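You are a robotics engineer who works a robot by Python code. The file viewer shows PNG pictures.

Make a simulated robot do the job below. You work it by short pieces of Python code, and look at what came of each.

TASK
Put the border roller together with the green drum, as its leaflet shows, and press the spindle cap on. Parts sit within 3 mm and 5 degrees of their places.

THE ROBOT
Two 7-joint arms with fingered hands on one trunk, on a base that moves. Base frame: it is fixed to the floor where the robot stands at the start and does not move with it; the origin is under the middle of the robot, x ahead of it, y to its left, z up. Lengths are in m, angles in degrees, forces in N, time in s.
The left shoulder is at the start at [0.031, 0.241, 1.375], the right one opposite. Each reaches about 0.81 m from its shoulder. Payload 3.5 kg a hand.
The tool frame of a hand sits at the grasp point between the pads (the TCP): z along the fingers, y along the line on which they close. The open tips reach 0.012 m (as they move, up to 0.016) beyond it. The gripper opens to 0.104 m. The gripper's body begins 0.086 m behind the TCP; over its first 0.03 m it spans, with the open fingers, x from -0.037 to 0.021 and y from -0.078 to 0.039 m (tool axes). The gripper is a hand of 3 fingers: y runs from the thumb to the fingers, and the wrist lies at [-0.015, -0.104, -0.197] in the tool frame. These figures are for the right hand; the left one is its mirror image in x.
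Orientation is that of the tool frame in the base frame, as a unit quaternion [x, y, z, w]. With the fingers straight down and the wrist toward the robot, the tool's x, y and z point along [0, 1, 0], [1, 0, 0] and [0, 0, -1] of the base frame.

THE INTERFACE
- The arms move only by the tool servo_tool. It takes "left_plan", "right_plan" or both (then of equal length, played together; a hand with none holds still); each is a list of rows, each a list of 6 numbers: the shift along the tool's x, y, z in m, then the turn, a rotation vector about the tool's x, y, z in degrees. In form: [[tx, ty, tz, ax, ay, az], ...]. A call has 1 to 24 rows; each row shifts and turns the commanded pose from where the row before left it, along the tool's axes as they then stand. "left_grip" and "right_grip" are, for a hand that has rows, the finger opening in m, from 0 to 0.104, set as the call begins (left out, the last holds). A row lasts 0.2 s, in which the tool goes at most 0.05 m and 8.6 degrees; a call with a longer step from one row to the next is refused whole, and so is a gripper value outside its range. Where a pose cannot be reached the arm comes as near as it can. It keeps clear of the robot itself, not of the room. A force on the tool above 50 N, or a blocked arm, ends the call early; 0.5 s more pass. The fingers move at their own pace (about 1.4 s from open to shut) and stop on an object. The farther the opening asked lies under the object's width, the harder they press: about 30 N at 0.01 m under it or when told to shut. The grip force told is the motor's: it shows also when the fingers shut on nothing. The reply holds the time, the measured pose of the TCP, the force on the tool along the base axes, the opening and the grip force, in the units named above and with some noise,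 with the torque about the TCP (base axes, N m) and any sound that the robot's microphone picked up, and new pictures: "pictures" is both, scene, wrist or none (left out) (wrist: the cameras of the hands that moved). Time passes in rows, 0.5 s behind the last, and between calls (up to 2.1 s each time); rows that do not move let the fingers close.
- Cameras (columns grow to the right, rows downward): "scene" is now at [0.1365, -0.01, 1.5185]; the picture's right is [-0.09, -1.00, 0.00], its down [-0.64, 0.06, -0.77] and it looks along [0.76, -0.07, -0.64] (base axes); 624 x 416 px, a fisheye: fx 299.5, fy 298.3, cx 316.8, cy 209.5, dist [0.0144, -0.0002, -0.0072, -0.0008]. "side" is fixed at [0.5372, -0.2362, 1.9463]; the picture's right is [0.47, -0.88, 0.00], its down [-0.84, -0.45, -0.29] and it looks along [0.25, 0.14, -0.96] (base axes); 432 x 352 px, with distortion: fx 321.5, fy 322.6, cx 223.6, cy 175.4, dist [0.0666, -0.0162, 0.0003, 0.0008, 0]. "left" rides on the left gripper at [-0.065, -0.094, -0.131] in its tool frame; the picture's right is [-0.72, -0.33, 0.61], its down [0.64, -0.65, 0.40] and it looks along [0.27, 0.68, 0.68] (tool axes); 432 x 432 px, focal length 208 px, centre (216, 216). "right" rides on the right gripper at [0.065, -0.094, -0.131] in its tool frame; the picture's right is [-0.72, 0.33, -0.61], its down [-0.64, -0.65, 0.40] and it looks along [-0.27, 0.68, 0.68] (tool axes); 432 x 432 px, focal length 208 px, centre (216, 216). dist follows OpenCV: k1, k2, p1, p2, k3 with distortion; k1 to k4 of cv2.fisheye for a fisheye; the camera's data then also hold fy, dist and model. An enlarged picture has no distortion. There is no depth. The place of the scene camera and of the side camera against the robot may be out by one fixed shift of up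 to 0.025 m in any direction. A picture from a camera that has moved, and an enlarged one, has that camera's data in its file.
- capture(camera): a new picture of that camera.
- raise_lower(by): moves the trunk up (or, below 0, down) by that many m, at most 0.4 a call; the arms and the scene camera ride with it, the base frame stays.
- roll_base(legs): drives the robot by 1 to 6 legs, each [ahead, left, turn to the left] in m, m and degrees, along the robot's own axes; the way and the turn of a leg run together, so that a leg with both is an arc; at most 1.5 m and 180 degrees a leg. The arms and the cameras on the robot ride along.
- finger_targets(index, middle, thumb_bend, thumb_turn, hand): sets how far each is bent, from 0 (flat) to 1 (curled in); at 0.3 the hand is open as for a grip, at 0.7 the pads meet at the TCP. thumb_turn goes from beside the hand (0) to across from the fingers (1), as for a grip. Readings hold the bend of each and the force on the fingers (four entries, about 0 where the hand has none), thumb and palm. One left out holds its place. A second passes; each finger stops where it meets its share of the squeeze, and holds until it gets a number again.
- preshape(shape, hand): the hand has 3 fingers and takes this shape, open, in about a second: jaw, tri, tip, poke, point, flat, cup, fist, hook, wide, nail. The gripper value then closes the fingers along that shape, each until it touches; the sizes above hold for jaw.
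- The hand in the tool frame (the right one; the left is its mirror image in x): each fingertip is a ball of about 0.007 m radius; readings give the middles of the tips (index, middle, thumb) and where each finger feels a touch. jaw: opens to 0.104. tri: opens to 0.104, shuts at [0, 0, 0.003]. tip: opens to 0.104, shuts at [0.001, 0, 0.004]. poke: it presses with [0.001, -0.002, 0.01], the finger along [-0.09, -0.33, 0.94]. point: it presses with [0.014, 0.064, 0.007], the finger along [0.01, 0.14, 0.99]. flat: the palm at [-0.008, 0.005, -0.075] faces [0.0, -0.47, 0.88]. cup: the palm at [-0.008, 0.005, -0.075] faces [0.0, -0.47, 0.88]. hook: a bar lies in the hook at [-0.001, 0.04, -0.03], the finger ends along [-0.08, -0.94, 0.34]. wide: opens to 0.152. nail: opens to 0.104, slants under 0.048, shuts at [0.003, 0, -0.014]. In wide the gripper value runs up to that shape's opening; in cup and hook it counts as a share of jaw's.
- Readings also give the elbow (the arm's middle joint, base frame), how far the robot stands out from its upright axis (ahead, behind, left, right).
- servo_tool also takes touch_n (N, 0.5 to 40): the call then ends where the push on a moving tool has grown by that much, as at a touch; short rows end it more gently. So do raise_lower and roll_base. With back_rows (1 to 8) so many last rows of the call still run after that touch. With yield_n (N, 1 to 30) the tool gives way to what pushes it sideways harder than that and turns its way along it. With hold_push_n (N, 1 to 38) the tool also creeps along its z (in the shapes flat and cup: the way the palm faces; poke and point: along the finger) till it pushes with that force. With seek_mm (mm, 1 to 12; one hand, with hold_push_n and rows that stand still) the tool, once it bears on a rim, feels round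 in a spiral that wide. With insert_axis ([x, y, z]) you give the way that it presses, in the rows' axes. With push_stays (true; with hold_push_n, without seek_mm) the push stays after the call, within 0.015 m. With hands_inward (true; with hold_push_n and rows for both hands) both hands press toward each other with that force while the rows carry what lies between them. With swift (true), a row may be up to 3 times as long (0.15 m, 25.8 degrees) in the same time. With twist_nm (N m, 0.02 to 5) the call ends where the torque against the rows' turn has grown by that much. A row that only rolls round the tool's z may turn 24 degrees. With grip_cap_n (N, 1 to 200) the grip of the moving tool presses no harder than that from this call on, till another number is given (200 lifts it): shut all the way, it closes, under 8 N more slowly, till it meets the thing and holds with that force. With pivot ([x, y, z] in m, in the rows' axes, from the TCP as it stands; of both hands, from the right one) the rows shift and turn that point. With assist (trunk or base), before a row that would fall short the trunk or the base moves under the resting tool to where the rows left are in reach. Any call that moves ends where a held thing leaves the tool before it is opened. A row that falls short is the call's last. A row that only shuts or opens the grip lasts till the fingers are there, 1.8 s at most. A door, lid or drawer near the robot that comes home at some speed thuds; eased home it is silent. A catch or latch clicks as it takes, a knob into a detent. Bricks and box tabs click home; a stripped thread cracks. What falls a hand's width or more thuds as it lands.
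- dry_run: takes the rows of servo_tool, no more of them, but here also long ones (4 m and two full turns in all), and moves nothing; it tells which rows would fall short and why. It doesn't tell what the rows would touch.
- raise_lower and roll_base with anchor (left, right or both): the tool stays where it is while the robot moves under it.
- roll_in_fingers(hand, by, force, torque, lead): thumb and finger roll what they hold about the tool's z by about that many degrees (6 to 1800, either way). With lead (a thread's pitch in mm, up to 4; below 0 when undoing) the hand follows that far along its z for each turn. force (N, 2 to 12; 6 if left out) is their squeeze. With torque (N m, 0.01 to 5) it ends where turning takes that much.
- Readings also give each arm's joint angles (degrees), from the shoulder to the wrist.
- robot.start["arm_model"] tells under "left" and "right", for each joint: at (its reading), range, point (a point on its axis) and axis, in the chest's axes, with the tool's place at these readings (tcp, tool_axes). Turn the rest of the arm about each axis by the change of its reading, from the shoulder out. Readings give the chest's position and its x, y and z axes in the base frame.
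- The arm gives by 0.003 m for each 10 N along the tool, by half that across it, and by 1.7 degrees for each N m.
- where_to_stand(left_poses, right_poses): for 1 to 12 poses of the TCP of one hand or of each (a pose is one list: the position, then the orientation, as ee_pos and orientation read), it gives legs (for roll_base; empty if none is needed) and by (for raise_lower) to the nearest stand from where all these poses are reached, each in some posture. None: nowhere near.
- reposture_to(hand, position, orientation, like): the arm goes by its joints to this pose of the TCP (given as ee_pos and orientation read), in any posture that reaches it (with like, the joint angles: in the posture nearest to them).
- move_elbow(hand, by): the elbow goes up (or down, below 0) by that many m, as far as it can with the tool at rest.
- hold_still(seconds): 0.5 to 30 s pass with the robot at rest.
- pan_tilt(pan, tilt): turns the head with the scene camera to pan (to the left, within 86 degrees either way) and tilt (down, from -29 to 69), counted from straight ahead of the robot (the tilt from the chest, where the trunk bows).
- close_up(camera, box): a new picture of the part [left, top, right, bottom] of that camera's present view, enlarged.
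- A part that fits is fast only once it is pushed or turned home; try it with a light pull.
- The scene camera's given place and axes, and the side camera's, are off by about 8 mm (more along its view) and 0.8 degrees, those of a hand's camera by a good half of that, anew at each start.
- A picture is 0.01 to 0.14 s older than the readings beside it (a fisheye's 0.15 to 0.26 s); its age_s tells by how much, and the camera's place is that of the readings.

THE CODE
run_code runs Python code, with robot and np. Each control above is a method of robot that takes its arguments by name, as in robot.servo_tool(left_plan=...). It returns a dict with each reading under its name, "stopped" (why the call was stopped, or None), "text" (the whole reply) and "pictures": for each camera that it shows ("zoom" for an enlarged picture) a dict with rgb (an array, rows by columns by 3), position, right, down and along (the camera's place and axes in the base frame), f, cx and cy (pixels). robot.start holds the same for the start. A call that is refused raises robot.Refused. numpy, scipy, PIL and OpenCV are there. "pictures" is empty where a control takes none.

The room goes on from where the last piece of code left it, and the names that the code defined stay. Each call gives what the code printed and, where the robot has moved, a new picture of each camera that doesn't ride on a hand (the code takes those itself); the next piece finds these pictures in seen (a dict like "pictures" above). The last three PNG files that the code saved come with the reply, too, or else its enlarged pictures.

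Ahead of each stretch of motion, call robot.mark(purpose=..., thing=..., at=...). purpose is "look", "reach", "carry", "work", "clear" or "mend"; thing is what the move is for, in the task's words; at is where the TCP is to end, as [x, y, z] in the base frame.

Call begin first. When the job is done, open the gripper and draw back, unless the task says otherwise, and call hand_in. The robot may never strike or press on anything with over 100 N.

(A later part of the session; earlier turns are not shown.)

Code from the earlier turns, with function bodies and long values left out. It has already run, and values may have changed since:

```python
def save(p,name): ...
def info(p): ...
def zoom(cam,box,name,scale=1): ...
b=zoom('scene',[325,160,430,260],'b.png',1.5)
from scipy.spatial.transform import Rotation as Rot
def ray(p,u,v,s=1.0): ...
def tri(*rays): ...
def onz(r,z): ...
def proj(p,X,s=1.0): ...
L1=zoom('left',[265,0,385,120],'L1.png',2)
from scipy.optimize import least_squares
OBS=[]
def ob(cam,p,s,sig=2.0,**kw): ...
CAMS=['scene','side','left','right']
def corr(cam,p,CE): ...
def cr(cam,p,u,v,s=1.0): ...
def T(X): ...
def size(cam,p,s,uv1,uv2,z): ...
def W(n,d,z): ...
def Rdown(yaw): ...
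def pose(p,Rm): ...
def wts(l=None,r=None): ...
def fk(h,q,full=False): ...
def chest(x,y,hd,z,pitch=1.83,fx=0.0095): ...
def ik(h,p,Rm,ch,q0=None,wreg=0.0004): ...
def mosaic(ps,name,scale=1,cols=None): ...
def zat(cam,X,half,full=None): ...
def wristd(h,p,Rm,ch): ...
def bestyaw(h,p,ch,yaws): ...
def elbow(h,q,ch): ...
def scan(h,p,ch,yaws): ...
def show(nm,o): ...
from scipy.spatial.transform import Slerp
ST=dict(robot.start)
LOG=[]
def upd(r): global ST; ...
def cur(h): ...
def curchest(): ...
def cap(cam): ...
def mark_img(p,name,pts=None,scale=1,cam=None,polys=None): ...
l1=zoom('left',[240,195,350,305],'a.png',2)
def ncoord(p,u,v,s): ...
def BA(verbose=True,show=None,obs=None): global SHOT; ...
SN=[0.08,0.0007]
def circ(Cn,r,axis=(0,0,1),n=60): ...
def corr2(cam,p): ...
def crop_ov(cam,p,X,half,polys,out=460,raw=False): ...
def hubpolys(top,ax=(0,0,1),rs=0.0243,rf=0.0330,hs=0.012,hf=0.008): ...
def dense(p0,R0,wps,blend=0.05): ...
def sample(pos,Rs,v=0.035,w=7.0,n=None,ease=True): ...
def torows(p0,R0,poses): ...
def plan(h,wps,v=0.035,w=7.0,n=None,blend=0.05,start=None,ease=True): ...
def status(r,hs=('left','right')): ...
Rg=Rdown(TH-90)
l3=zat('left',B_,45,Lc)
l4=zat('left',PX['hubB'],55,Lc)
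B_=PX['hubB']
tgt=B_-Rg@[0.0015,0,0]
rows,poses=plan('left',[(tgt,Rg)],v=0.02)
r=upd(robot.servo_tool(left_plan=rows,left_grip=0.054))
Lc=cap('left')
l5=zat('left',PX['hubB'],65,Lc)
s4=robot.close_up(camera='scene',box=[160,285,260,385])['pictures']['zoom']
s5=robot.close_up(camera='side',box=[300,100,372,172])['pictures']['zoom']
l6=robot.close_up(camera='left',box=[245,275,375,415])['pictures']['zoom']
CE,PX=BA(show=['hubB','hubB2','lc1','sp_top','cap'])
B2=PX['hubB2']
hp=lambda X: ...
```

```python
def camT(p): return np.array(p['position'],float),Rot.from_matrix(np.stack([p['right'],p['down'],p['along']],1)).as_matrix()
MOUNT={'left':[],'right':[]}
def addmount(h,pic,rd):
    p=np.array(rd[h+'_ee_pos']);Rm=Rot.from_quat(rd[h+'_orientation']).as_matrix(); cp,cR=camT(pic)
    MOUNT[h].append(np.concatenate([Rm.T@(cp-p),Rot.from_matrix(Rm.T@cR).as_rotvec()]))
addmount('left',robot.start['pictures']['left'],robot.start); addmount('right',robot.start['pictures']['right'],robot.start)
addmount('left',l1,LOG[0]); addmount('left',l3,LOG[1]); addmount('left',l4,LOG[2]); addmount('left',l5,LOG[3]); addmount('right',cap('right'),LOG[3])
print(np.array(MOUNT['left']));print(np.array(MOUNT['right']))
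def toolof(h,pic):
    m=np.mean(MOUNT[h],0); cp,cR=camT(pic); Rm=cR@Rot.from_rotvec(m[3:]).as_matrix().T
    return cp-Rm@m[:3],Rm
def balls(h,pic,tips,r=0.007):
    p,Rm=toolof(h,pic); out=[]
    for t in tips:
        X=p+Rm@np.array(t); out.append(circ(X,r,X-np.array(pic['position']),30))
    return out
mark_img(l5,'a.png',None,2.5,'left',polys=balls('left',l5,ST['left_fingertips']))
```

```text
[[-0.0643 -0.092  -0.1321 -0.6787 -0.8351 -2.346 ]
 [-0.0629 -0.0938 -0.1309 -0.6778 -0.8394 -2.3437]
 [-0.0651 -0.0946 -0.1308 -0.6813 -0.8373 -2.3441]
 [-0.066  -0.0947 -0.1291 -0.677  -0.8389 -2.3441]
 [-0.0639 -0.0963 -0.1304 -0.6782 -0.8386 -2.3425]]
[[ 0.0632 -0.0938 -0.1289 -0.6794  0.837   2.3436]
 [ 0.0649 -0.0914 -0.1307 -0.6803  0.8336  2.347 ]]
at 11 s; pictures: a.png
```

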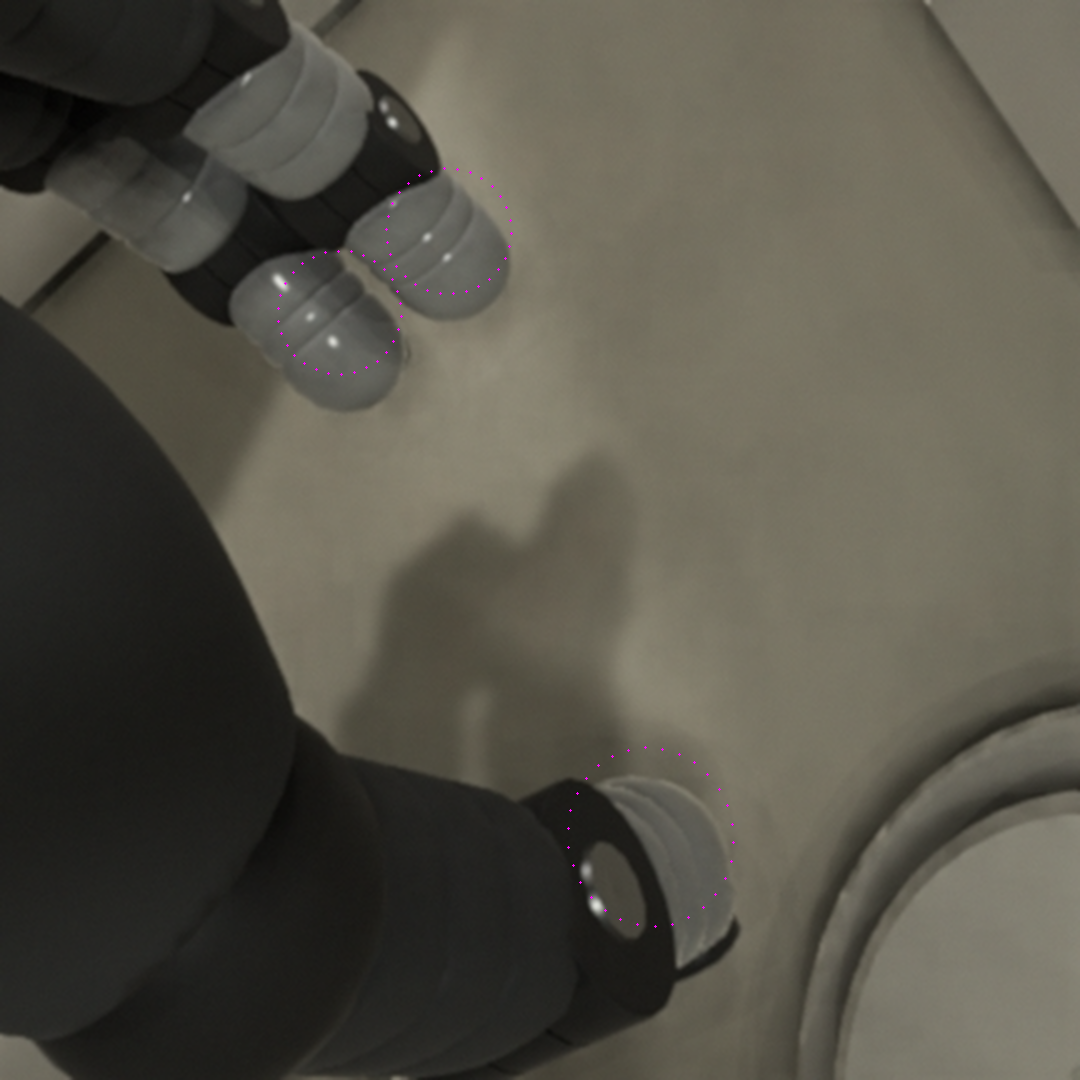

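```python
MNT={'left':(np.array([-0.065,-0.094,-0.131]),Rot.from_rotvec([-0.6789,-0.8374,-2.3443]).as_matrix()),
     'right':(np.array([0.065,-0.094,-0.131]),Rot.from_rotvec([-0.6789,0.8374,2.3443]).as_matrix())}
def toolof(h,pic):
    cp,cR=camT(pic); Rm=cR@MNT[h][1].T
    return cp-Rm@MNT[h][0],Rm
def now(h): return toolof(h,cap(h))
TIPOBS=[] # cam, pic, u,v,scale, tool point, sigma m
def tipob(h,pic,s,uv,X,sg=0.0008): TIPOBS.append((h,ncoord(pic,uv[0],uv[1],s),np.array(X,float),sg))
tipob('left',l5,2.5,(448,258),(-0.006,0.0343,0.0038))
tipob('left',l5,2.5,(343,348),(0.011,0.0347,0.0036))
tipob('left',l5,2.5,(650,862),(0.0,-0.0352,0.0034),0.0012)
EXTRA=[] # functions of point dict -> residual list
def BA(verbose=True,show=None,obs=None):
    global SHOT
    obs=obs or OBS
    names=sorted({o[5] for o in obs})
    keys=[(o[0],)+tuple(np.round(o[1]['position'],5)) for o in obs]; shots=sorted(set(keys))
    si=np.array([shots.index(k) for k in keys]); ci=np.array([CAMS.index(o[0]) for o in obs]); pi=np.array([names.index(o[5]) for o in obs])
    Dm=np.array([ncoord(o[1],o[2],o[3],o[4]) for o in obs])
    Rm=np.array([np.stack([o[1]['right'],o[1]['down'],o[1]['along']],1) for o in obs]); Rm=Rot.from_matrix(Rm).as_matrix()
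    Pm=np.array([o[1]['position'] for o in obs]); sg=np.array([o[6]/(o[1]['f']*o[4]) for o in obs])*Dm[:,2]
    U=np.cross(Dm,[0,1,0]);U/=np.linalg.norm(U,axis=1)[:,None];V=np.cross(Dm,U)
    X0=[PX[n] if n in PX else tri(*[ray(o[1],o[2],o[3],o[4]) for o in obs if o[5]==n])[0] for n in names]
    sig=np.concatenate([[np.radians(.5)]*3+[.004,.004,.008]]*2+[[np.radians(.3)]*3+[.0025,.0025,.004]]*2+[[.012]*3])
    ssig=np.concatenate([([np.radians(SN[0])]*3+[SN[1]]*3) if s[0]!='side' else [1e-5]*6 for s in shots]); ns=len(shots)*6
    def res(x):
        CE=x[:27];SE=x[27:27+ns].reshape(-1,6);X=x[27+ns:].reshape(-1,3)
        Cc=CE[:24].reshape(4,6)[ci]+SE[si]
        Rn=Rm@Rot.from_rotvec(Cc[:,:3]).as_matrix()
        Pn=Pm+np.einsum('nij,nj->ni',Rm,Cc[:,3:])+(ci<2)[:,None]*CE[24:27]
        c_=np.einsum('nji,nj->ni',Rn,X[pi]-Pn); c_/=np.linalg.norm(c_,axis=1)[:,None]
        r=np.stack([(c_*U).sum(1),(c_*V).sum(1)],1)/sg[:,None]
        ex=[]
        for h,dm,Xt,s_ in TIPOBS:
            i=CAMS.index(h); mp,mR=MNT[h]
            cc=Rot.from_rotvec(CE[i*6:i*6+3]).as_matrix().T@(mR.T@(Xt-mp)-CE[i*6+3:i*6+6])
            ex+=list((cc-dm*(cc@dm))/s_)
        XD=dict(zip(names,X))
        for fn in EXTRA: ex+=list(fn(XD))
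        return np.concatenate([r.ravel(),ex,CE/sig,SE.ravel()/ssig])
    sol=least_squares(res,np.concatenate([CE,np.zeros(ns),np.ravel(X0)]),loss='soft_l1',f_scale=2.5,x_scale=0.001)
    CEn=sol.x[:27];X=dict(zip(names,sol.x[27+ns:].reshape(-1,3))); SHOT=dict(zip(shots,sol.x[27:27+ns].reshape(-1,6)))
    sd=np.sqrt(np.diag(np.linalg.inv(sol.jac.T@sol.jac)))
    if verbose:
        for i,cn in enumerate(CAMS): print(cn,np.degrees(CEn[i*6:i*6+3]),CEn[i*6+3:i*6+6],'sd',np.degrees(sd[i*6:i*6+3]).round(2),sd[i*6+3:i*6+6])
        print('shift',CEn[24:27])
        for i,n in enumerate(names):
            if show is None or n in show: print(n,X[n],sd[27+ns+3*i:30+ns+3*i],T(X[n]))
        r=sol.fun[:2*len(obs)].reshape(-1,2)
        print('rms',np.sqrt((r**2).mean()),'cost',sol.cost,[(obs[i][0],obs[i][5],r[i].round(1)) for i in range(len(obs)) if np.abs(r[i]).max()>2])
        print('extra',sol.fun[2*len(obs):len(sol.fun)-27-ns].round(1),'shot rms',np.sqrt(((sol.x[27:27+ns]/ssig)**2).mean()))
    return CEn,X
ob('left',l6,2,sig=3,hubB2=(311,392))
EXTRA.append(lambda X:[(X['hubB2'][2]-X['hubB'][2])/0.0003,(X['hubA'][2]-X['hubB'][2])/0.0003,(X['sp_top'][0]-X['sp_base'][0])/0.0005,(X['sp_top'][1]-X['sp_base'][1])/0.0005])
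SN=[0.05,0.0004]
CE,PX=BA(show=['hubB','hubB2','hubA','lc1','sp_top','sp_base','cap','green'])
for pic,rd in [(l1,LOG[0]),(l3,LOG[1]),(l4,LOG[2]),(l5,LOG[3])]:
    p,Rm=toolof('left',pic); print(p,Rm[:,2],np.degrees(np.arctan2(Rm[1,1],Rm[0,1])),rd['left_ee_pos'])
```

```text
scene [0.0062 0.1394 0.8517] [ 0.0006 -0.0001 -0.0018] sd [0.1  0.12 0.12] [0.0032 0.0033 0.0049]
side [-0.1654 -0.1417 -0.1604] [ 0.0005 -0.0006 -0.0007] sd [0.18 0.16 0.09] [0.0034 0.0033 0.0047]
left [0.0032 0.492  0.318 ] [ 0.0034 -0.0055  0.0027] sd [0.07 0.12 0.09] [0.0006 0.0006 0.0014]
right [-0.3243  0.0431 -0.1152] [ 0.0011 -0.003  -0.0028] sd [0.14 0.11 0.14] [0.0014 0.0016 0.0017]
shift [ 0.0038 -0.0064  0.0069]
cap [ 1.0531 -0.3023  0.797 ] [0.001  0.0008 0.0017] [0.6165 0.9057 0.797 ]
green [ 0.8254 -0.3059  0.8486] [0.0015 0.001  0.0017] [0.4391 0.763  0.8486]
hubA [ 0.9336 -0.255   0.7997] [0.001  0.0007 0.0013] [0.5549 0.793  0.7997]
hubB [ 1.2256 -0.3915  0.7997] [0.0009 0.0006 0.0013] [0.6921 1.0846 0.7997]
hubB2 [ 1.163  -0.3527  0.7997] [0.0009 0.0007 0.0014] [0.6688 1.0147 0.7997]
lc1 [ 1.163  -0.4086  0.7826] [0.0008 0.0006 0.0014] [0.6331 1.0577 0.7826]
sp_base [0.8516 0.2549 0.7963] [0.0018 0.001  0.0023] [0.8178 0.3484 0.7963]
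sp_top [0.8516 0.2549 0.8968] [0.0018 0.001  0.0021] [0.8178 0.3484 0.8968]
rms 0.48705780682495814 cost 36.67145946887925 [('scene', 'fstl', array([-0.6, -2.6]))]
extra [ 0.3 -0.7  0.1 -0.1 -0.7  0.1  0.2  0.4 -0.2  0.1  0.   0.1  0.1] shot rms 0.33561044698947
[ 1.0575 -0.3905  1.1121] [ 0.0012 -0.001  -1.    ] 0.5137315338463229 [1.0571, -0.3924, 1.1122]
[ 1.2248 -0.3856  0.9733] [-0.0011  0.0017 -1.    ] -50.32803075750917 [1.225, -0.3862, 0.9734]
[ 1.2239 -0.3861  0.8748] [ 0.0005  0.0012 -1.    ] -50.42817441798107 [1.2253, -0.3857, 0.8768]
[ 1.2225 -0.3906  0.8124] [-0.002   0.0006 -1.    ] -50.47894352063951 [1.2231, -0.3928, 0.8129]
at 11 s; pictures: none, as the robot has not moved
```

```python
def go(h,wps,grip=None,v=0.035,w=7.0,blend=0.05,n=None,dry=True,ease=True,**kw):
    rows,poses=plan(h,wps,v=v,w=w,n=n,blend=blend,start=now(h),ease=ease)
    if len(rows)>24: raise Exception('too many rows %d'%len(rows))
    if dry:
        t=robot.dry_run(**{h+'_plan':rows})['text']
        if not t.startswith('every row'): print(t); raise Exception('dry run')
    args={h+'_plan':rows}
    if grip is not None: args[h+'_grip']=grip
    r=upd(robot.servo_tool(**args,**kw)); status(r,[h])
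    p,Rm=now(h); print('   now',p,'err',p-np.array(wps[-1][0]),'rot err',np.degrees(Rot.from_matrix(Rm@wps[-1][1].T).as_rotvec()).round(2),'rows',len(rows))
    return r
B2=PX['hubB2']; p0,_=now('left')
tgt=B2-Rg@[0.0015,0,0]
robot.mark(purpose='mend',thing='lower end disc of the border roller, found shifted',at=[float(tgt[0]),float(tgt[1]),0.80])
r=go('left',[([p0[0]-0.006,p0[1]+0.004,0.836],Rg),([tgt[0]+0.004,tgt[1]-0.002,0.836],Rg),([tgt[0],tgt[1],0.820],Rg)],v=0.018,blend=0.02)
Lc=cap('left'); l7=zat('left',B2,65,Lc); mark_img(l7,'a.png',PX,2,'left',polys=hp(B2))
```

```text
t 12.5 stopped None
left [ 1.1618 -0.3554  0.8225] T [0.6661 1.016  0.8225] z [ 0.0007 -0.0019 -1.    ] yaw -50.0 F [0.0, 0.9, 0.8] M [-0.03, 0.02, 0.02] w 0.0529 g 0.0
   q [20.8, 26.2, -20.4, 87.9, 51.2, -64.2, -37.2] elbow [0.5138 0.6861 1.0192] ff [0.1, 0.1, 0.0, 0.1, 0.1, 0.0] tips [[-0.0055, 0.034, 0.0041], [0.0108, 0.0349, 0.0031], [0.0001, -0.0354, 0.0034]]
chest [0.7133, -0.5648, 1.2789]
left joints allow a turn about the tool's z of [90.0, -80.0]
   now [ 1.162  -0.3553  0.8215] err [ 0.0001 -0.0017  0.0015] rot err [-0.01 -0.03  0.4 ] rows 7
at 13 s; pictures: scene, side, a.png
```

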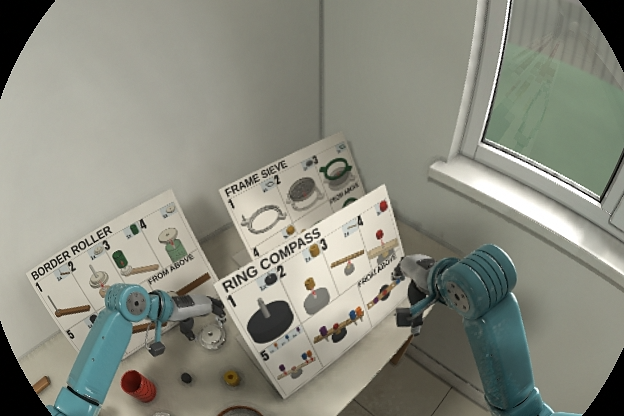

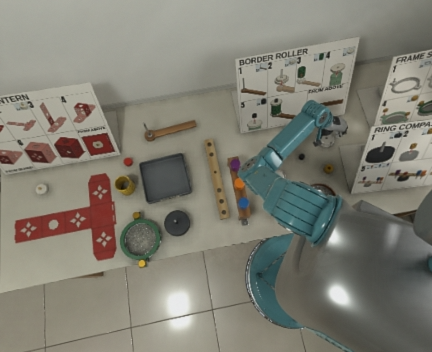

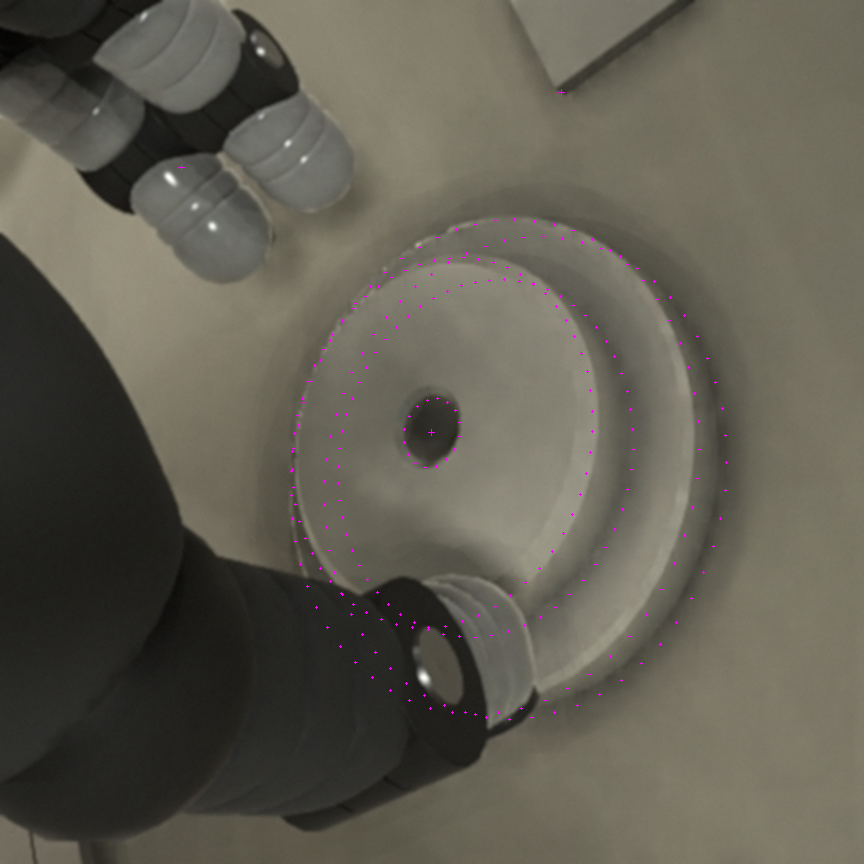

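```python
ob('left',l7,2,sig=3,hubB2=(430,427),lc1=(560,90))
CE,PX=BA(verbose=False); B2=PX['hubB2']; print(B2)
def lin(h,pts,start=None):
    # pts: list of (pos,R,nrows)
    p0,R0=start or now(h); poses=[]; p,Rm=p0,R0
    for p1,R1,n in pts:
        p1=np.array(p1,float); R1=Rm if R1 is None else R1
        sl=Slerp([0,1],Rot.from_matrix(np.array([Rm,R1])))
        for i in range(1,n+1): poses.append((p+(p1-p)*i/n,sl(i/n).as_matrix()))
        p,Rm=p1,R1
    return torows(p0,R0,poses)
def run(h,rows,grip=None,**kw):
    args={h+'_plan':rows}
    if grip is not None: args[h+'_grip']=grip
    r=upd(robot.servo_tool(**args,**kw)); status(r,[h]); p,Rm=now(h); print('   now',p,Rm[:,2]); return r
tgt=B2-Rg@[0.0015,0,0]
robot.mark(purpose='reach',thing='lower end disc of the border roller',at=[float(tgt[0]),float(tgt[1]),0.80])
rows=lin('left',[([tgt[0],tgt[1],0.813],None,2),([tgt[0],tgt[1],0.805],None,2),([tgt[0],tgt[1],0.796],None,9)])
r=run('left',rows,touch_n=2.5)
print(r['text'][:300])
l8=zat('left',B2,65); mark_img(l8,'a.png',PX,2,'left',polys=hp(B2))
```

```text
[ 1.1629 -0.3528  0.8001]
t 15.1 stopped stopped in row 10 (left hand): the force on the tool changed by as much as was asked; the commanded pose now lies on the row's line, as far along as the tool got
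left [ 1.1612 -0.3526  0.8011] T [0.6675 1.0135 0.8011] z [-0.0007  0.0019 -1.    ] yaw -50.0 F [0.5, -0.2, 1.0] M [-0.01, -0.01, -0.01] w 0.053 g 0.0
   q [20.6, 25.3, -20.9, 83.9, 51.7, -61.3, -40.2] elbow [0.5124 0.6904 1.0192] ff [0.0, 0.9, 0.1, 0.0, 0.1, 0.1] tips [[-0.0055, 0.034, 0.0041], [0.0108, 0.0349, 0.0031], [0.0001, -0.0354, 0.0034]]
chest [0.7132, -0.5648, 1.2789]
left_touch [None, [0.0079, 0.033, 0.0119], None]
left joints allow a turn about the tool's z of [80.0, -70.0]
stopped in row 10 (left hand) the force on the tool changed by as much as was asked; the commanded pose now lies on the row's line, as far along as the tool got
   now [ 1.1616 -0.3523  0.8   ] [ 0.0008  0.0006 -1.    ]
t: 15.1
left_ee_pos: [1.1612, -0.3526, 0.8011]
left_orientation: [0.94, 0.342, 0.0, -0.001]
left_ft_force: [0.5, -0.2, 1.0]
left_torque: [-0.01, -0.01, -0.01]
left_width: 0.053
left_gripper_force: 0.0
left_shape: jaw
left_bend: [0.49, 0.49, 0.5, 1.0]
left_finger forces: [0.0, 0.9, 0.1, 0.0, 0.1, 0.1
at 15 s; pictures: scene, side, a.png
```

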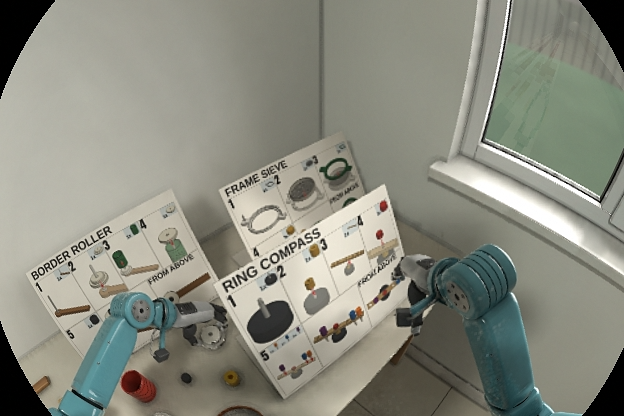

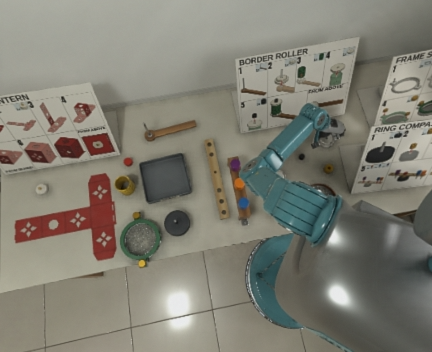

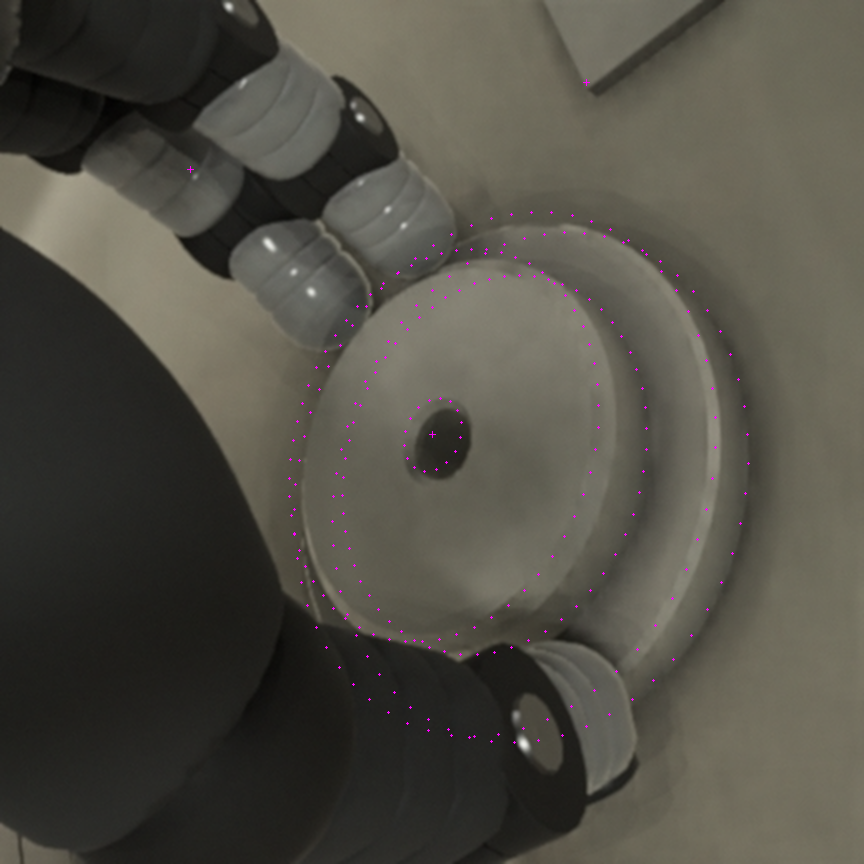

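```python
r=run('left',[[0,0,0.0003,0,0,0]]+[[0]*6]*3,grip=0.036,grip_cap_n=15)
l9=zat('left',B2,65); mark_img(l9,'a.png',PX,2,'left',polys=hp(B2))
```

```text
t 16.6 stopped None
left [ 1.1613 -0.3526  0.8014] T [0.6675 1.0136 0.8014] z [-0.0014  0.0038 -1.    ] yaw -49.9 F [0.0, 0.2, 2.4] M [0.07, 0.05, 0.01] w 0.0423 g 15.0
   q [20.7, 25.3, -20.9, 83.9, 51.6, -61.4, -40.1] elbow [0.5124 0.6904 1.0192] ff [9.6, 4.2, 0.0, 0.1, 13.4, 0.1] tips [[-0.0062, 0.0284, 0.0038], [0.0106, 0.0272, 0.0029], [0.0, -0.0291, 0.0034]]
chest [0.7132, -0.5649, 1.2789]
left_mean force [-0.1, 0.01, 1.47]
left_touch [[-0.0058, 0.024, 0.0042], [0.01, 0.0232, 0.004], [-0.0001, -0.0232, 0.0037]]
right_mean force [-0.03, -0.66, -0.01]
left joints allow a turn about the tool's z of [80.0, -70.0]
   now [ 1.1616 -0.3523  0.8002] [-0.0008  0.0021 -1.    ]
at 17 s; pictures: scene, side, a.png
```

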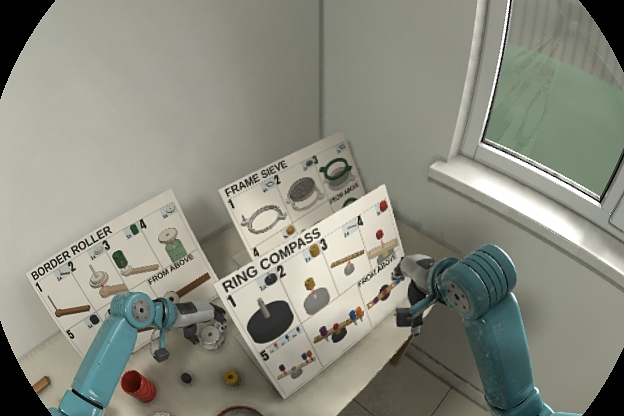

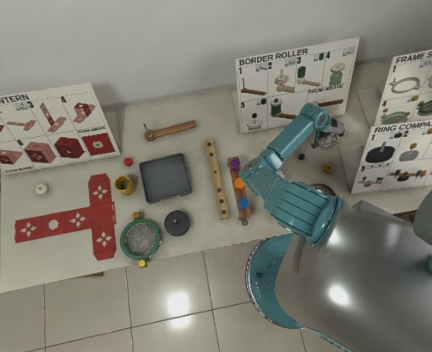

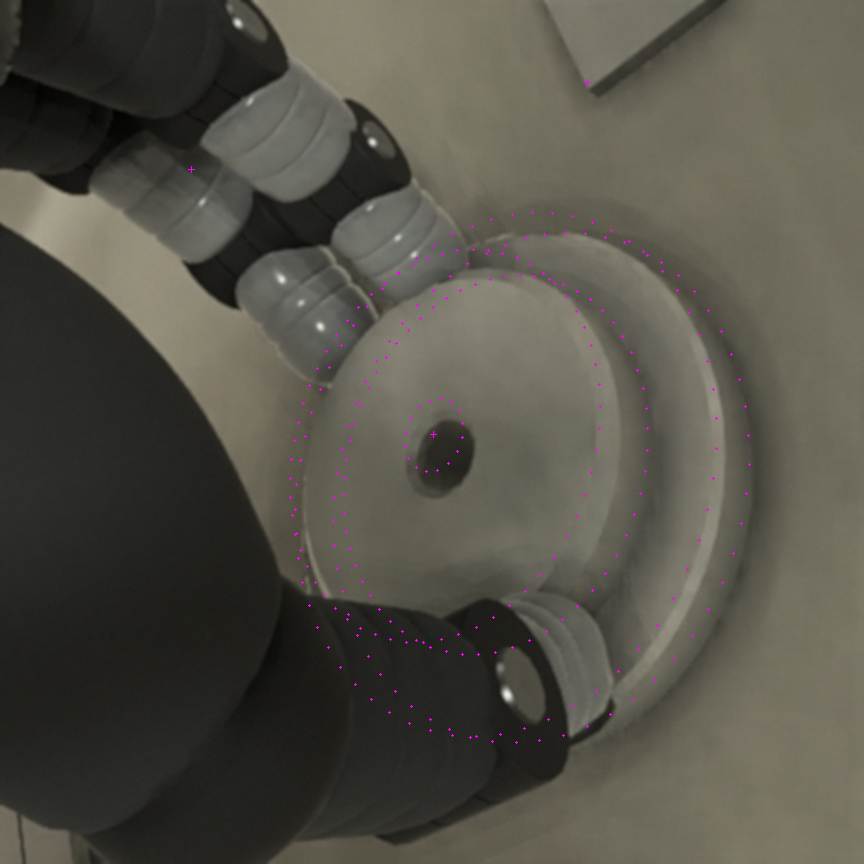

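```python
sp=PX['sp_top']
def ch2(n0,d0,hd): 
    B=W(n0,d0,0); return chest(B[0],B[1],hd,1.279,pitch=4.4,fx=0.026)
for n0,d0,hd in [(0.17,0.66,0),(0.17,0.62,10),(0.17,0.60,15)]:
    ch=ch2(n0,d0,hd); print('stand',n0,d0,hd)
    show('sp_lo',scan('left',[sp[0],sp[1],0.82],ch,range(0,61,15)))
    show('sp_hi',scan('left',[sp[0],sp[1],0.99],ch,range(0,61,15)))
    show('drum',scan('left',PX['green']-[0,0,0.01],ch,range(-60,46,15)))
    show('drum hi',scan('left',PX['green']+[0,0,0.13],ch,range(-60,46,15)))
    show('cap',scan('left',PX['cap'],ch,range(-45,31,15)))
    show('hubA R',scan('right',PX['hubA'],ch,range(20,101,20)))
```

```text
stand 0.17 0.66 0
sp_lo 0:43/0.52/1.04 15:48/0.50/1.02 30:49/0.48/1.02 45:48/0.47/1.01 60:44/0.46/1.00
sp_hi 0:26/0.46/1.08 15:29/0.44/1.07 30:29/0.41/1.06 45:25/0.40/1.04 60:21/0.39/1.03
drum -60:17/0.31/1.01 -45:14/0.30/1.01 -30:13/0.29/1.00 -15:13/0.29/0.99 0:15/0.30/0.99 15:18/0.31/0.99 30:22/0.33/0.99 45:17/0.35/0.99
drum hi -60:X/0.22/1.07 -45:X/0.20/1.08 -30:X/0.19/1.07 -15:X/0.20/0.99 0:X/0.21/0.97 15:X/0.23/0.99 30:3/0.25/1.00 45:4/0.27/1.01
cap -45:35/0.49/1.01 -30:34/0.47/1.00 -15:31/0.47/1.00 0:28/0.47/0.99 15:24/0.48/1.00 30:20/0.49/1.00
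hubA R 20:10/0.50/1.01 40:15/0.49/1.01 60:17/0.50/1.01 80:19/0.52/1.04 100:14/0.54/1.06
stand 0.17 0.62 10
sp_lo 0:50/0.52/1.04 15:56/0.50/1.03 30:54/0.48/1.02 45:48/0.47/1.01 60:43/0.47/1.00
sp_hi 0:33/0.46/1.09 15:34/0.43/1.08 30:32/0.42/1.07 45:26/0.40/1.05 60:21/0.40/1.05
drum -60:29/0.36/0.99 -45:26/0.35/0.99 -30:24/0.34/0.98 -15:25/0.34/0.98 0:26/0.35/0.98 15:22/0.36/0.98 30:17/0.38/0.98 45:12/0.40/0.99
drum hi -60:12/0.29/1.03 -45:8/0.27/1.02 -30:6/0.26/1.00 -15:6/0.26/0.98 0:8/0.27/0.98 15:8/0.29/0.99 30:5/0.31/1.00 45:1/0.34/1.01
cap -45:22/0.55/1.06 -30:23/0.54/1.05 -15:22/0.53/1.04 0:19/0.53/1.04 15:13/0.54/1.04 30:8/0.56/1.06
hubA R 20:19/0.46/0.99 40:24/0.46/0.99 60:28/0.47/1.00 80:28/0.48/1.01 100:26/0.51/1.03
stand 0.17 0.6 15
sp_lo 0:52/0.52/1.04 15:51/0.50/1.03 30:48/0.49/1.02 45:46/0.48/1.01 60:41/0.48/1.01
sp_hi 0:35/0.46/1.10 15:36/0.44/1.08 30:33/0.42/1.07 45:26/0.41/1.06 60:20/0.41/1.04
drum -60:37/0.39/0.99 -45:33/0.38/0.98 -30:31/0.37/0.98 -15:27/0.37/0.97 0:23/0.38/0.98 15:18/0.39/0.98 30:14/0.41/0.98 45:9/0.43/0.99
drum hi -60:20/0.32/1.04 -45:16/0.31/1.03 -30:14/0.30/1.01 -15:10/0.30/1.00 0:8/0.31/0.99 15:7/0.32/0.99 30:3/0.35/1.00 45:X/0.37/1.01
cap -45:8/0.58/1.11 -30:13/0.57/1.08 -15:12/0.56/1.07 0:9/0.56/1.08 15:4/0.57/1.09 30:X/0.59/1.12
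hubA R 20:23/0.45/0.98 40:28/0.44/0.98 60:32/0.45/0.99 80:33/0.47/1.00 100:31/0.50/1.02
at 17 s; pictures: none, as the robot has not moved
```

```python
p0,R0=now('left'); print(ST['robot x, y, heading'])
robot.mark(purpose='carry',thing='lower end disc onto the spindle',at=[float(sp[0]),float(sp[1]),0.82])
r=go('left',[(p0+[0,0,0.06],Rg),(W(0.685,0.93,0.955),Rdown(-35)),(W(0.71,0.73,0.97),Rdown(5))],v=0.035,blend=0.05)
Lc=cap('left'); h1=robot.close_up(camera='left',box=[150,190,280,320])['pictures']['zoom']; mark_img(h1,'a.png',None,2,'left')
```

```text
[0.6874, -0.5625, 0.4]
t 17.7 stopped stopped in row 4 (left hand): the held thing left the tool; the commanded pose is now the measured one
left [ 1.1623 -0.351   0.8346] T [0.6693 1.013  0.8346] z [ 0.0007 -0.0019 -1.    ] yaw -49.8 F [0.6, -0.5, -0.3] M [0.02, 0.02, 0.01] w 0.0332 g 0.1
   q [21.1, 27.4, -20.2, 89.9, 51.9, -65.5, -35.8] elbow [0.5183 0.6831 1.0207] ff [0.0, 0.0, 0.1, 0.0, 0.0, 0.0] tips [[-0.006, 0.025, 0.0043], [0.0108, 0.0254, 0.0038], [-0.0002, -0.0264, 0.0026]]
chest [0.7155, -0.5643, 1.2775]
left joints allow a turn about the tool's z of [100.0, -90.0]
stopped in row 4 (left hand) the held thing left the tool; the commanded pose is now the measured one
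   now [ 1.1627 -0.3511  0.8323] err [ 0.15   -0.2436 -0.1377] rot err [  0.06  -0.05 -54.78] rows 13
at 18 s; pictures: scene, side, a.png
```

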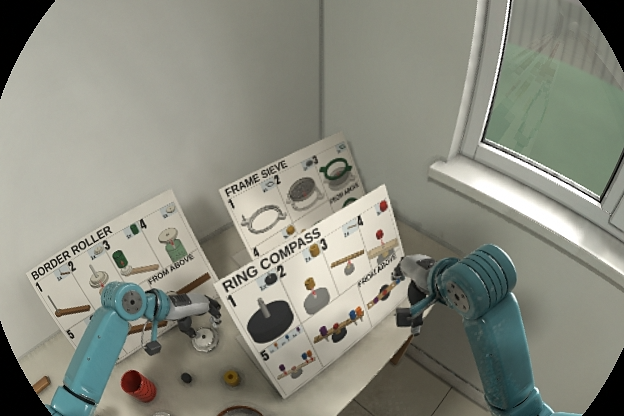

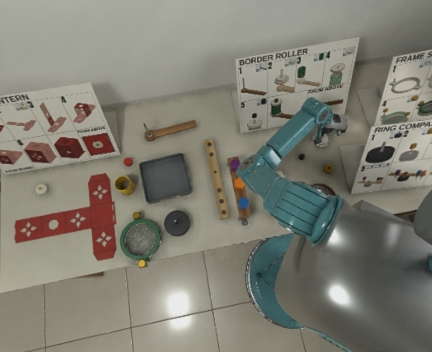

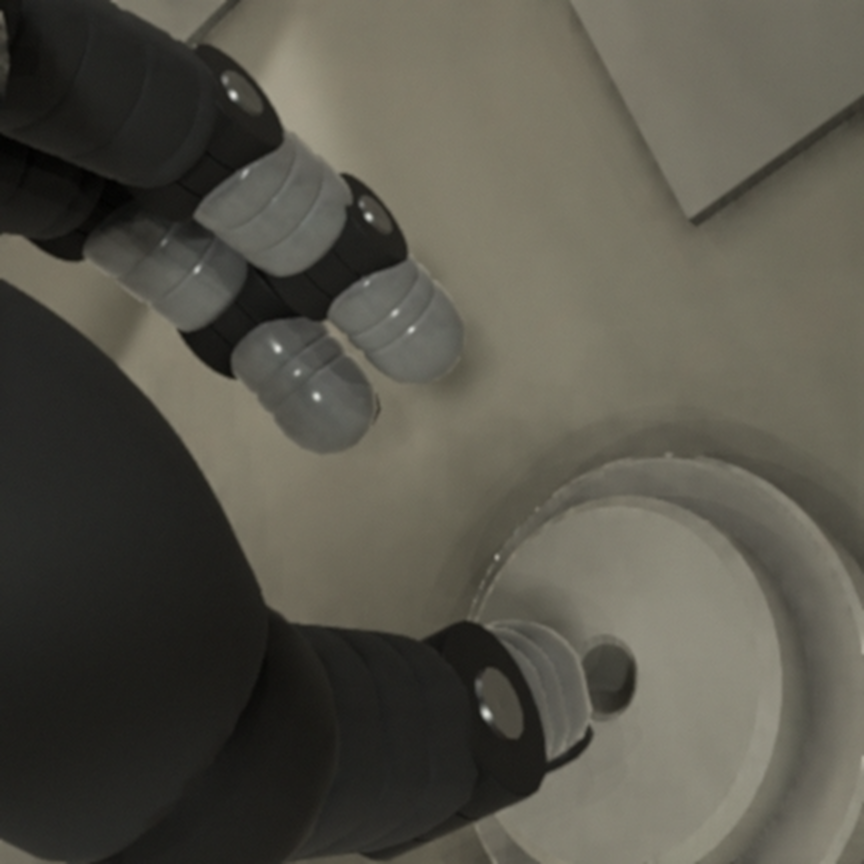

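```python
print(LOG[-1]['text'][:200])
def enh(p,lo=None,hi=None):
    im=np.asarray(p['rgb']).astype(float); g=im.mean(2)
    lo=np.percentile(g,2) if lo is None else lo; hi=np.percentile(g,99.5) if hi is None else hi
    return {'rgb':np.clip((im-lo)/(hi-lo)*255,0,255)}
S3=cap('scene'); s6=zat('scene',B2,20,S3)
hA=zat('scene',PX['hubA'],20,S3)
h2=robot.close_up(camera='left',box=[210,245,310,345])['pictures']['zoom']
mosaic([enh(crop_ov('scene',b,PX['hubA'],58,[],out=690)),enh(crop_ov('left',L1,PX['hubB'],42,[],out=690))],'a.png')
mark_img(s6,'b.png',None,1.5); mark_img(h2,'c.png',None,2)
```

```text
t: 17.7
left_ee_pos: [1.1623, -0.351, 0.8346]
left_orientation: [0.939, 0.344, 0.0, 0.001]
left_ft_force: [0.6, -0.5, -0.3]
left_torque: [0.02, 0.02, 0.01]
left_width: 0.0332
left_gripper_force: 0.1
l
at 18 s; pictures: a.png, b.png, c.png
```

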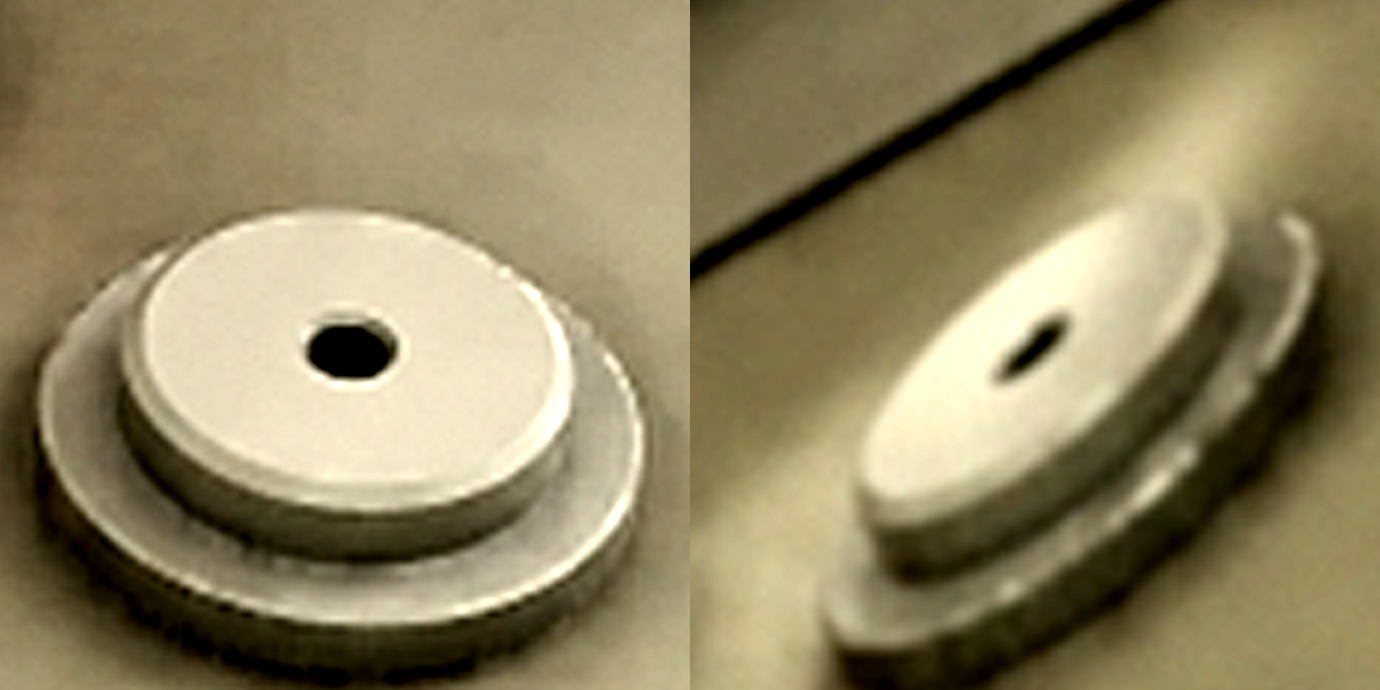

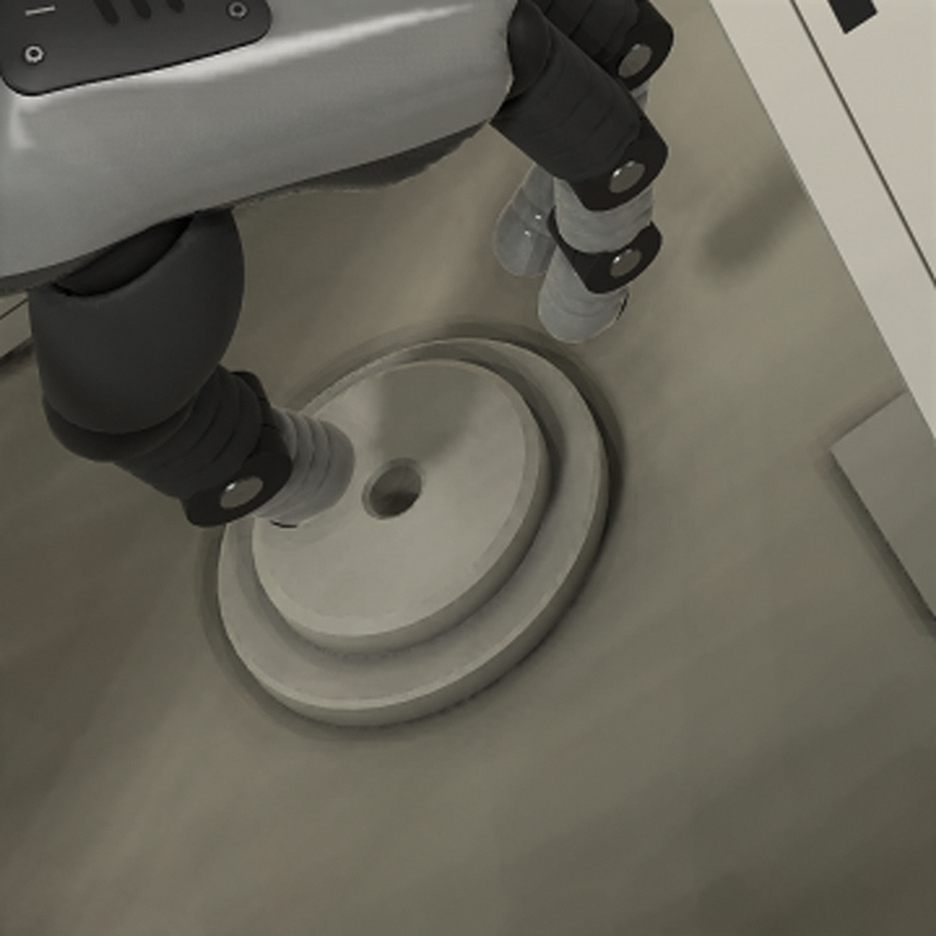

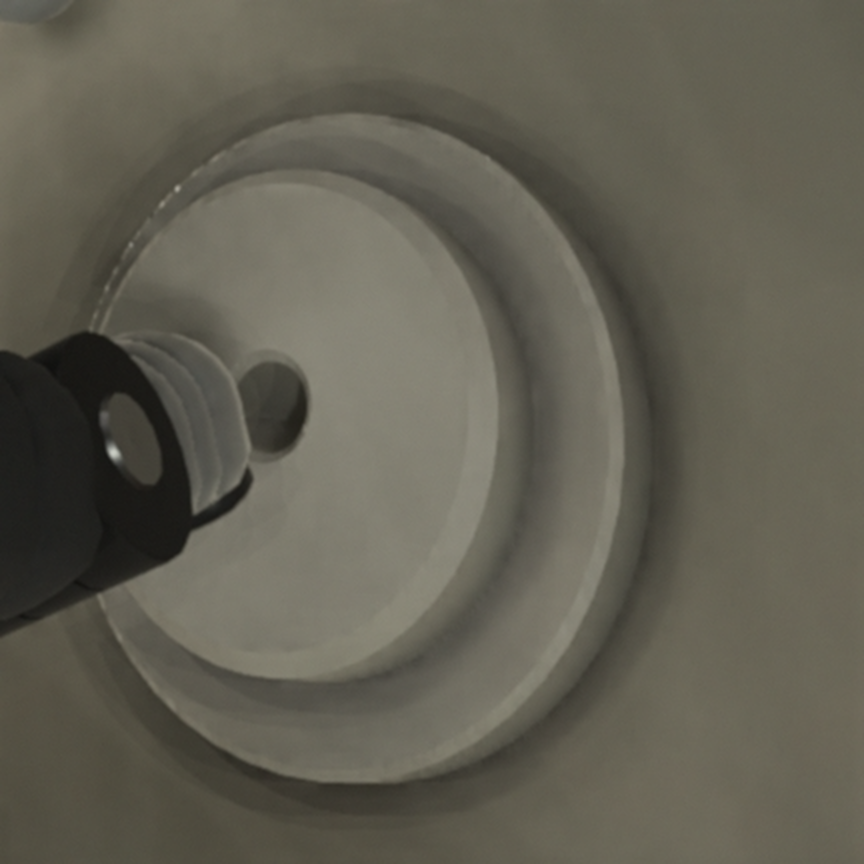

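```python
ob('left',h2,2,sig=3,hubB3=(267,405))
ob('scene',s6,1.5,sig=2,hubB3=(392,488),lc1=(830,449))
ob('left',h1,2,sig=3,lc1=(692,221))
EXTRA.append(lambda X:[(X['hubB3'][2]-X['hubB'][2])/0.0003])
CE,PX=BA(show=['hubB3','lc1']); B3=PX['hubB3']
robot.mark(purpose='mend',thing='lower end disc, slipped from the fingers',at=[float(B3[0]),float(B3[1]),0.80])
r=upd(robot.preshape(shape='nail',hand='left')); status(r,['left'])
tgt=B3-Rg@[-0.002,0,0]
r=go('left',[([tgt[0],tgt[1],0.826],Rg)],grip=0.054,v=0.006,n=5)
s7=zat('scene',B3+[0,0,0.02],20); mark_img(s7,'a.png',None,1.5)
h3=robot.close_up(camera='left',box=[150,190,280,320])['pictures']['zoom']; mark_img(h3,'b.png',PX,2,'left',polys=balls('left',h3,ST['left_fingertips']))
```

```text
scene [-0.0019  0.1378  0.8452] [ 0.0005 -0.0002 -0.0017] sd [0.1  0.12 0.11] [0.0032 0.0033 0.0049]
side [-0.153  -0.1357 -0.1621] [ 0.0005 -0.0005 -0.0007] sd [0.17 0.16 0.09] [0.0034 0.0033 0.0047]
left [0.002  0.4976 0.3195] [ 0.0034 -0.0054  0.0028] sd [0.07 0.12 0.08] [0.0006 0.0006 0.0013]
right [-0.3298  0.0358 -0.1201] [ 0.001  -0.0031 -0.0028] sd [0.14 0.11 0.14] [0.0014 0.0016 0.0017]
shift [ 0.0035 -0.0062  0.0068]
hubB3 [ 1.1551 -0.3359  0.7994] [0.0009 0.0007 0.0012] [0.6734 0.9968 0.7994]
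lc1 [ 1.1634 -0.4085  0.7819] [0.0008 0.0006 0.0012] [0.6334 1.0579 0.7819]
rms 0.4857135184534302 cost 40.53413980491764 [('scene', 'fstl', array([-0.6, -2.6]))]
extra [ 0.3 -0.8  0.1 -0.1 -0.7  0.1  0.2  0.4 -0.2  0.2  0.   0.1  0.1 -0. ] shot rms 0.3938073733967143
t 18.6 stopped None
left [ 1.1619 -0.3509  0.8345] T [0.6691 1.0126 0.8345] z [ 0.0007 -0.0019 -1.    ] yaw -49.8 F [-1.2, 0.1, -0.5] M [-0.03, -0.02, 0.01] w 0.0978 g 0.0
   q [21.1, 27.4, -20.2, 89.9, 51.9, -65.5, -35.8] elbow [0.5183 0.6831 1.0207] ff [0.0, 0.1, 0.0, 0.0, 0.0, 0.0] tips [[-0.0012, 0.0544, 0.0045], [0.009, -0.0024, -0.0452], [0.0004, -0.058, 0.0017]]
chest [0.7152, -0.5642, 1.2775]
t 20.4 stopped None
left [ 1.1563 -0.3345  0.8286] T [0.6753 0.9965 0.8286] z [ 0.0007 -0.0019 -1.    ] yaw -50.4 F [0.5, 0.2, 0.1] M [0.02, 0.0, 0.01] w 0.0548 g 0.0
   q [19.7, 29.2, -19.2, 89.4, 54.4, -64.6, -38.6] elbow [0.5183 0.6719 1.0249] ff [0.0, 0.1, 0.0, 0.0, 0.0, 0.1] tips [[-0.0006, 0.0322, -0.0095], [0.0086, -0.0041, -0.0471], [0.0005, -0.0342, -0.01]]
chest [0.7153, -0.5642, 1.2775]
left joints allow a turn about the tool's z of [110.0, -90.0]
   now [ 1.1559 -0.3356  0.8267] err [-0.0007 -0.0009  0.0007] rot err [-0.09 -0.1  -0.13] rows 5
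at 20 s; pictures: scene, side, a.png, b.png
```

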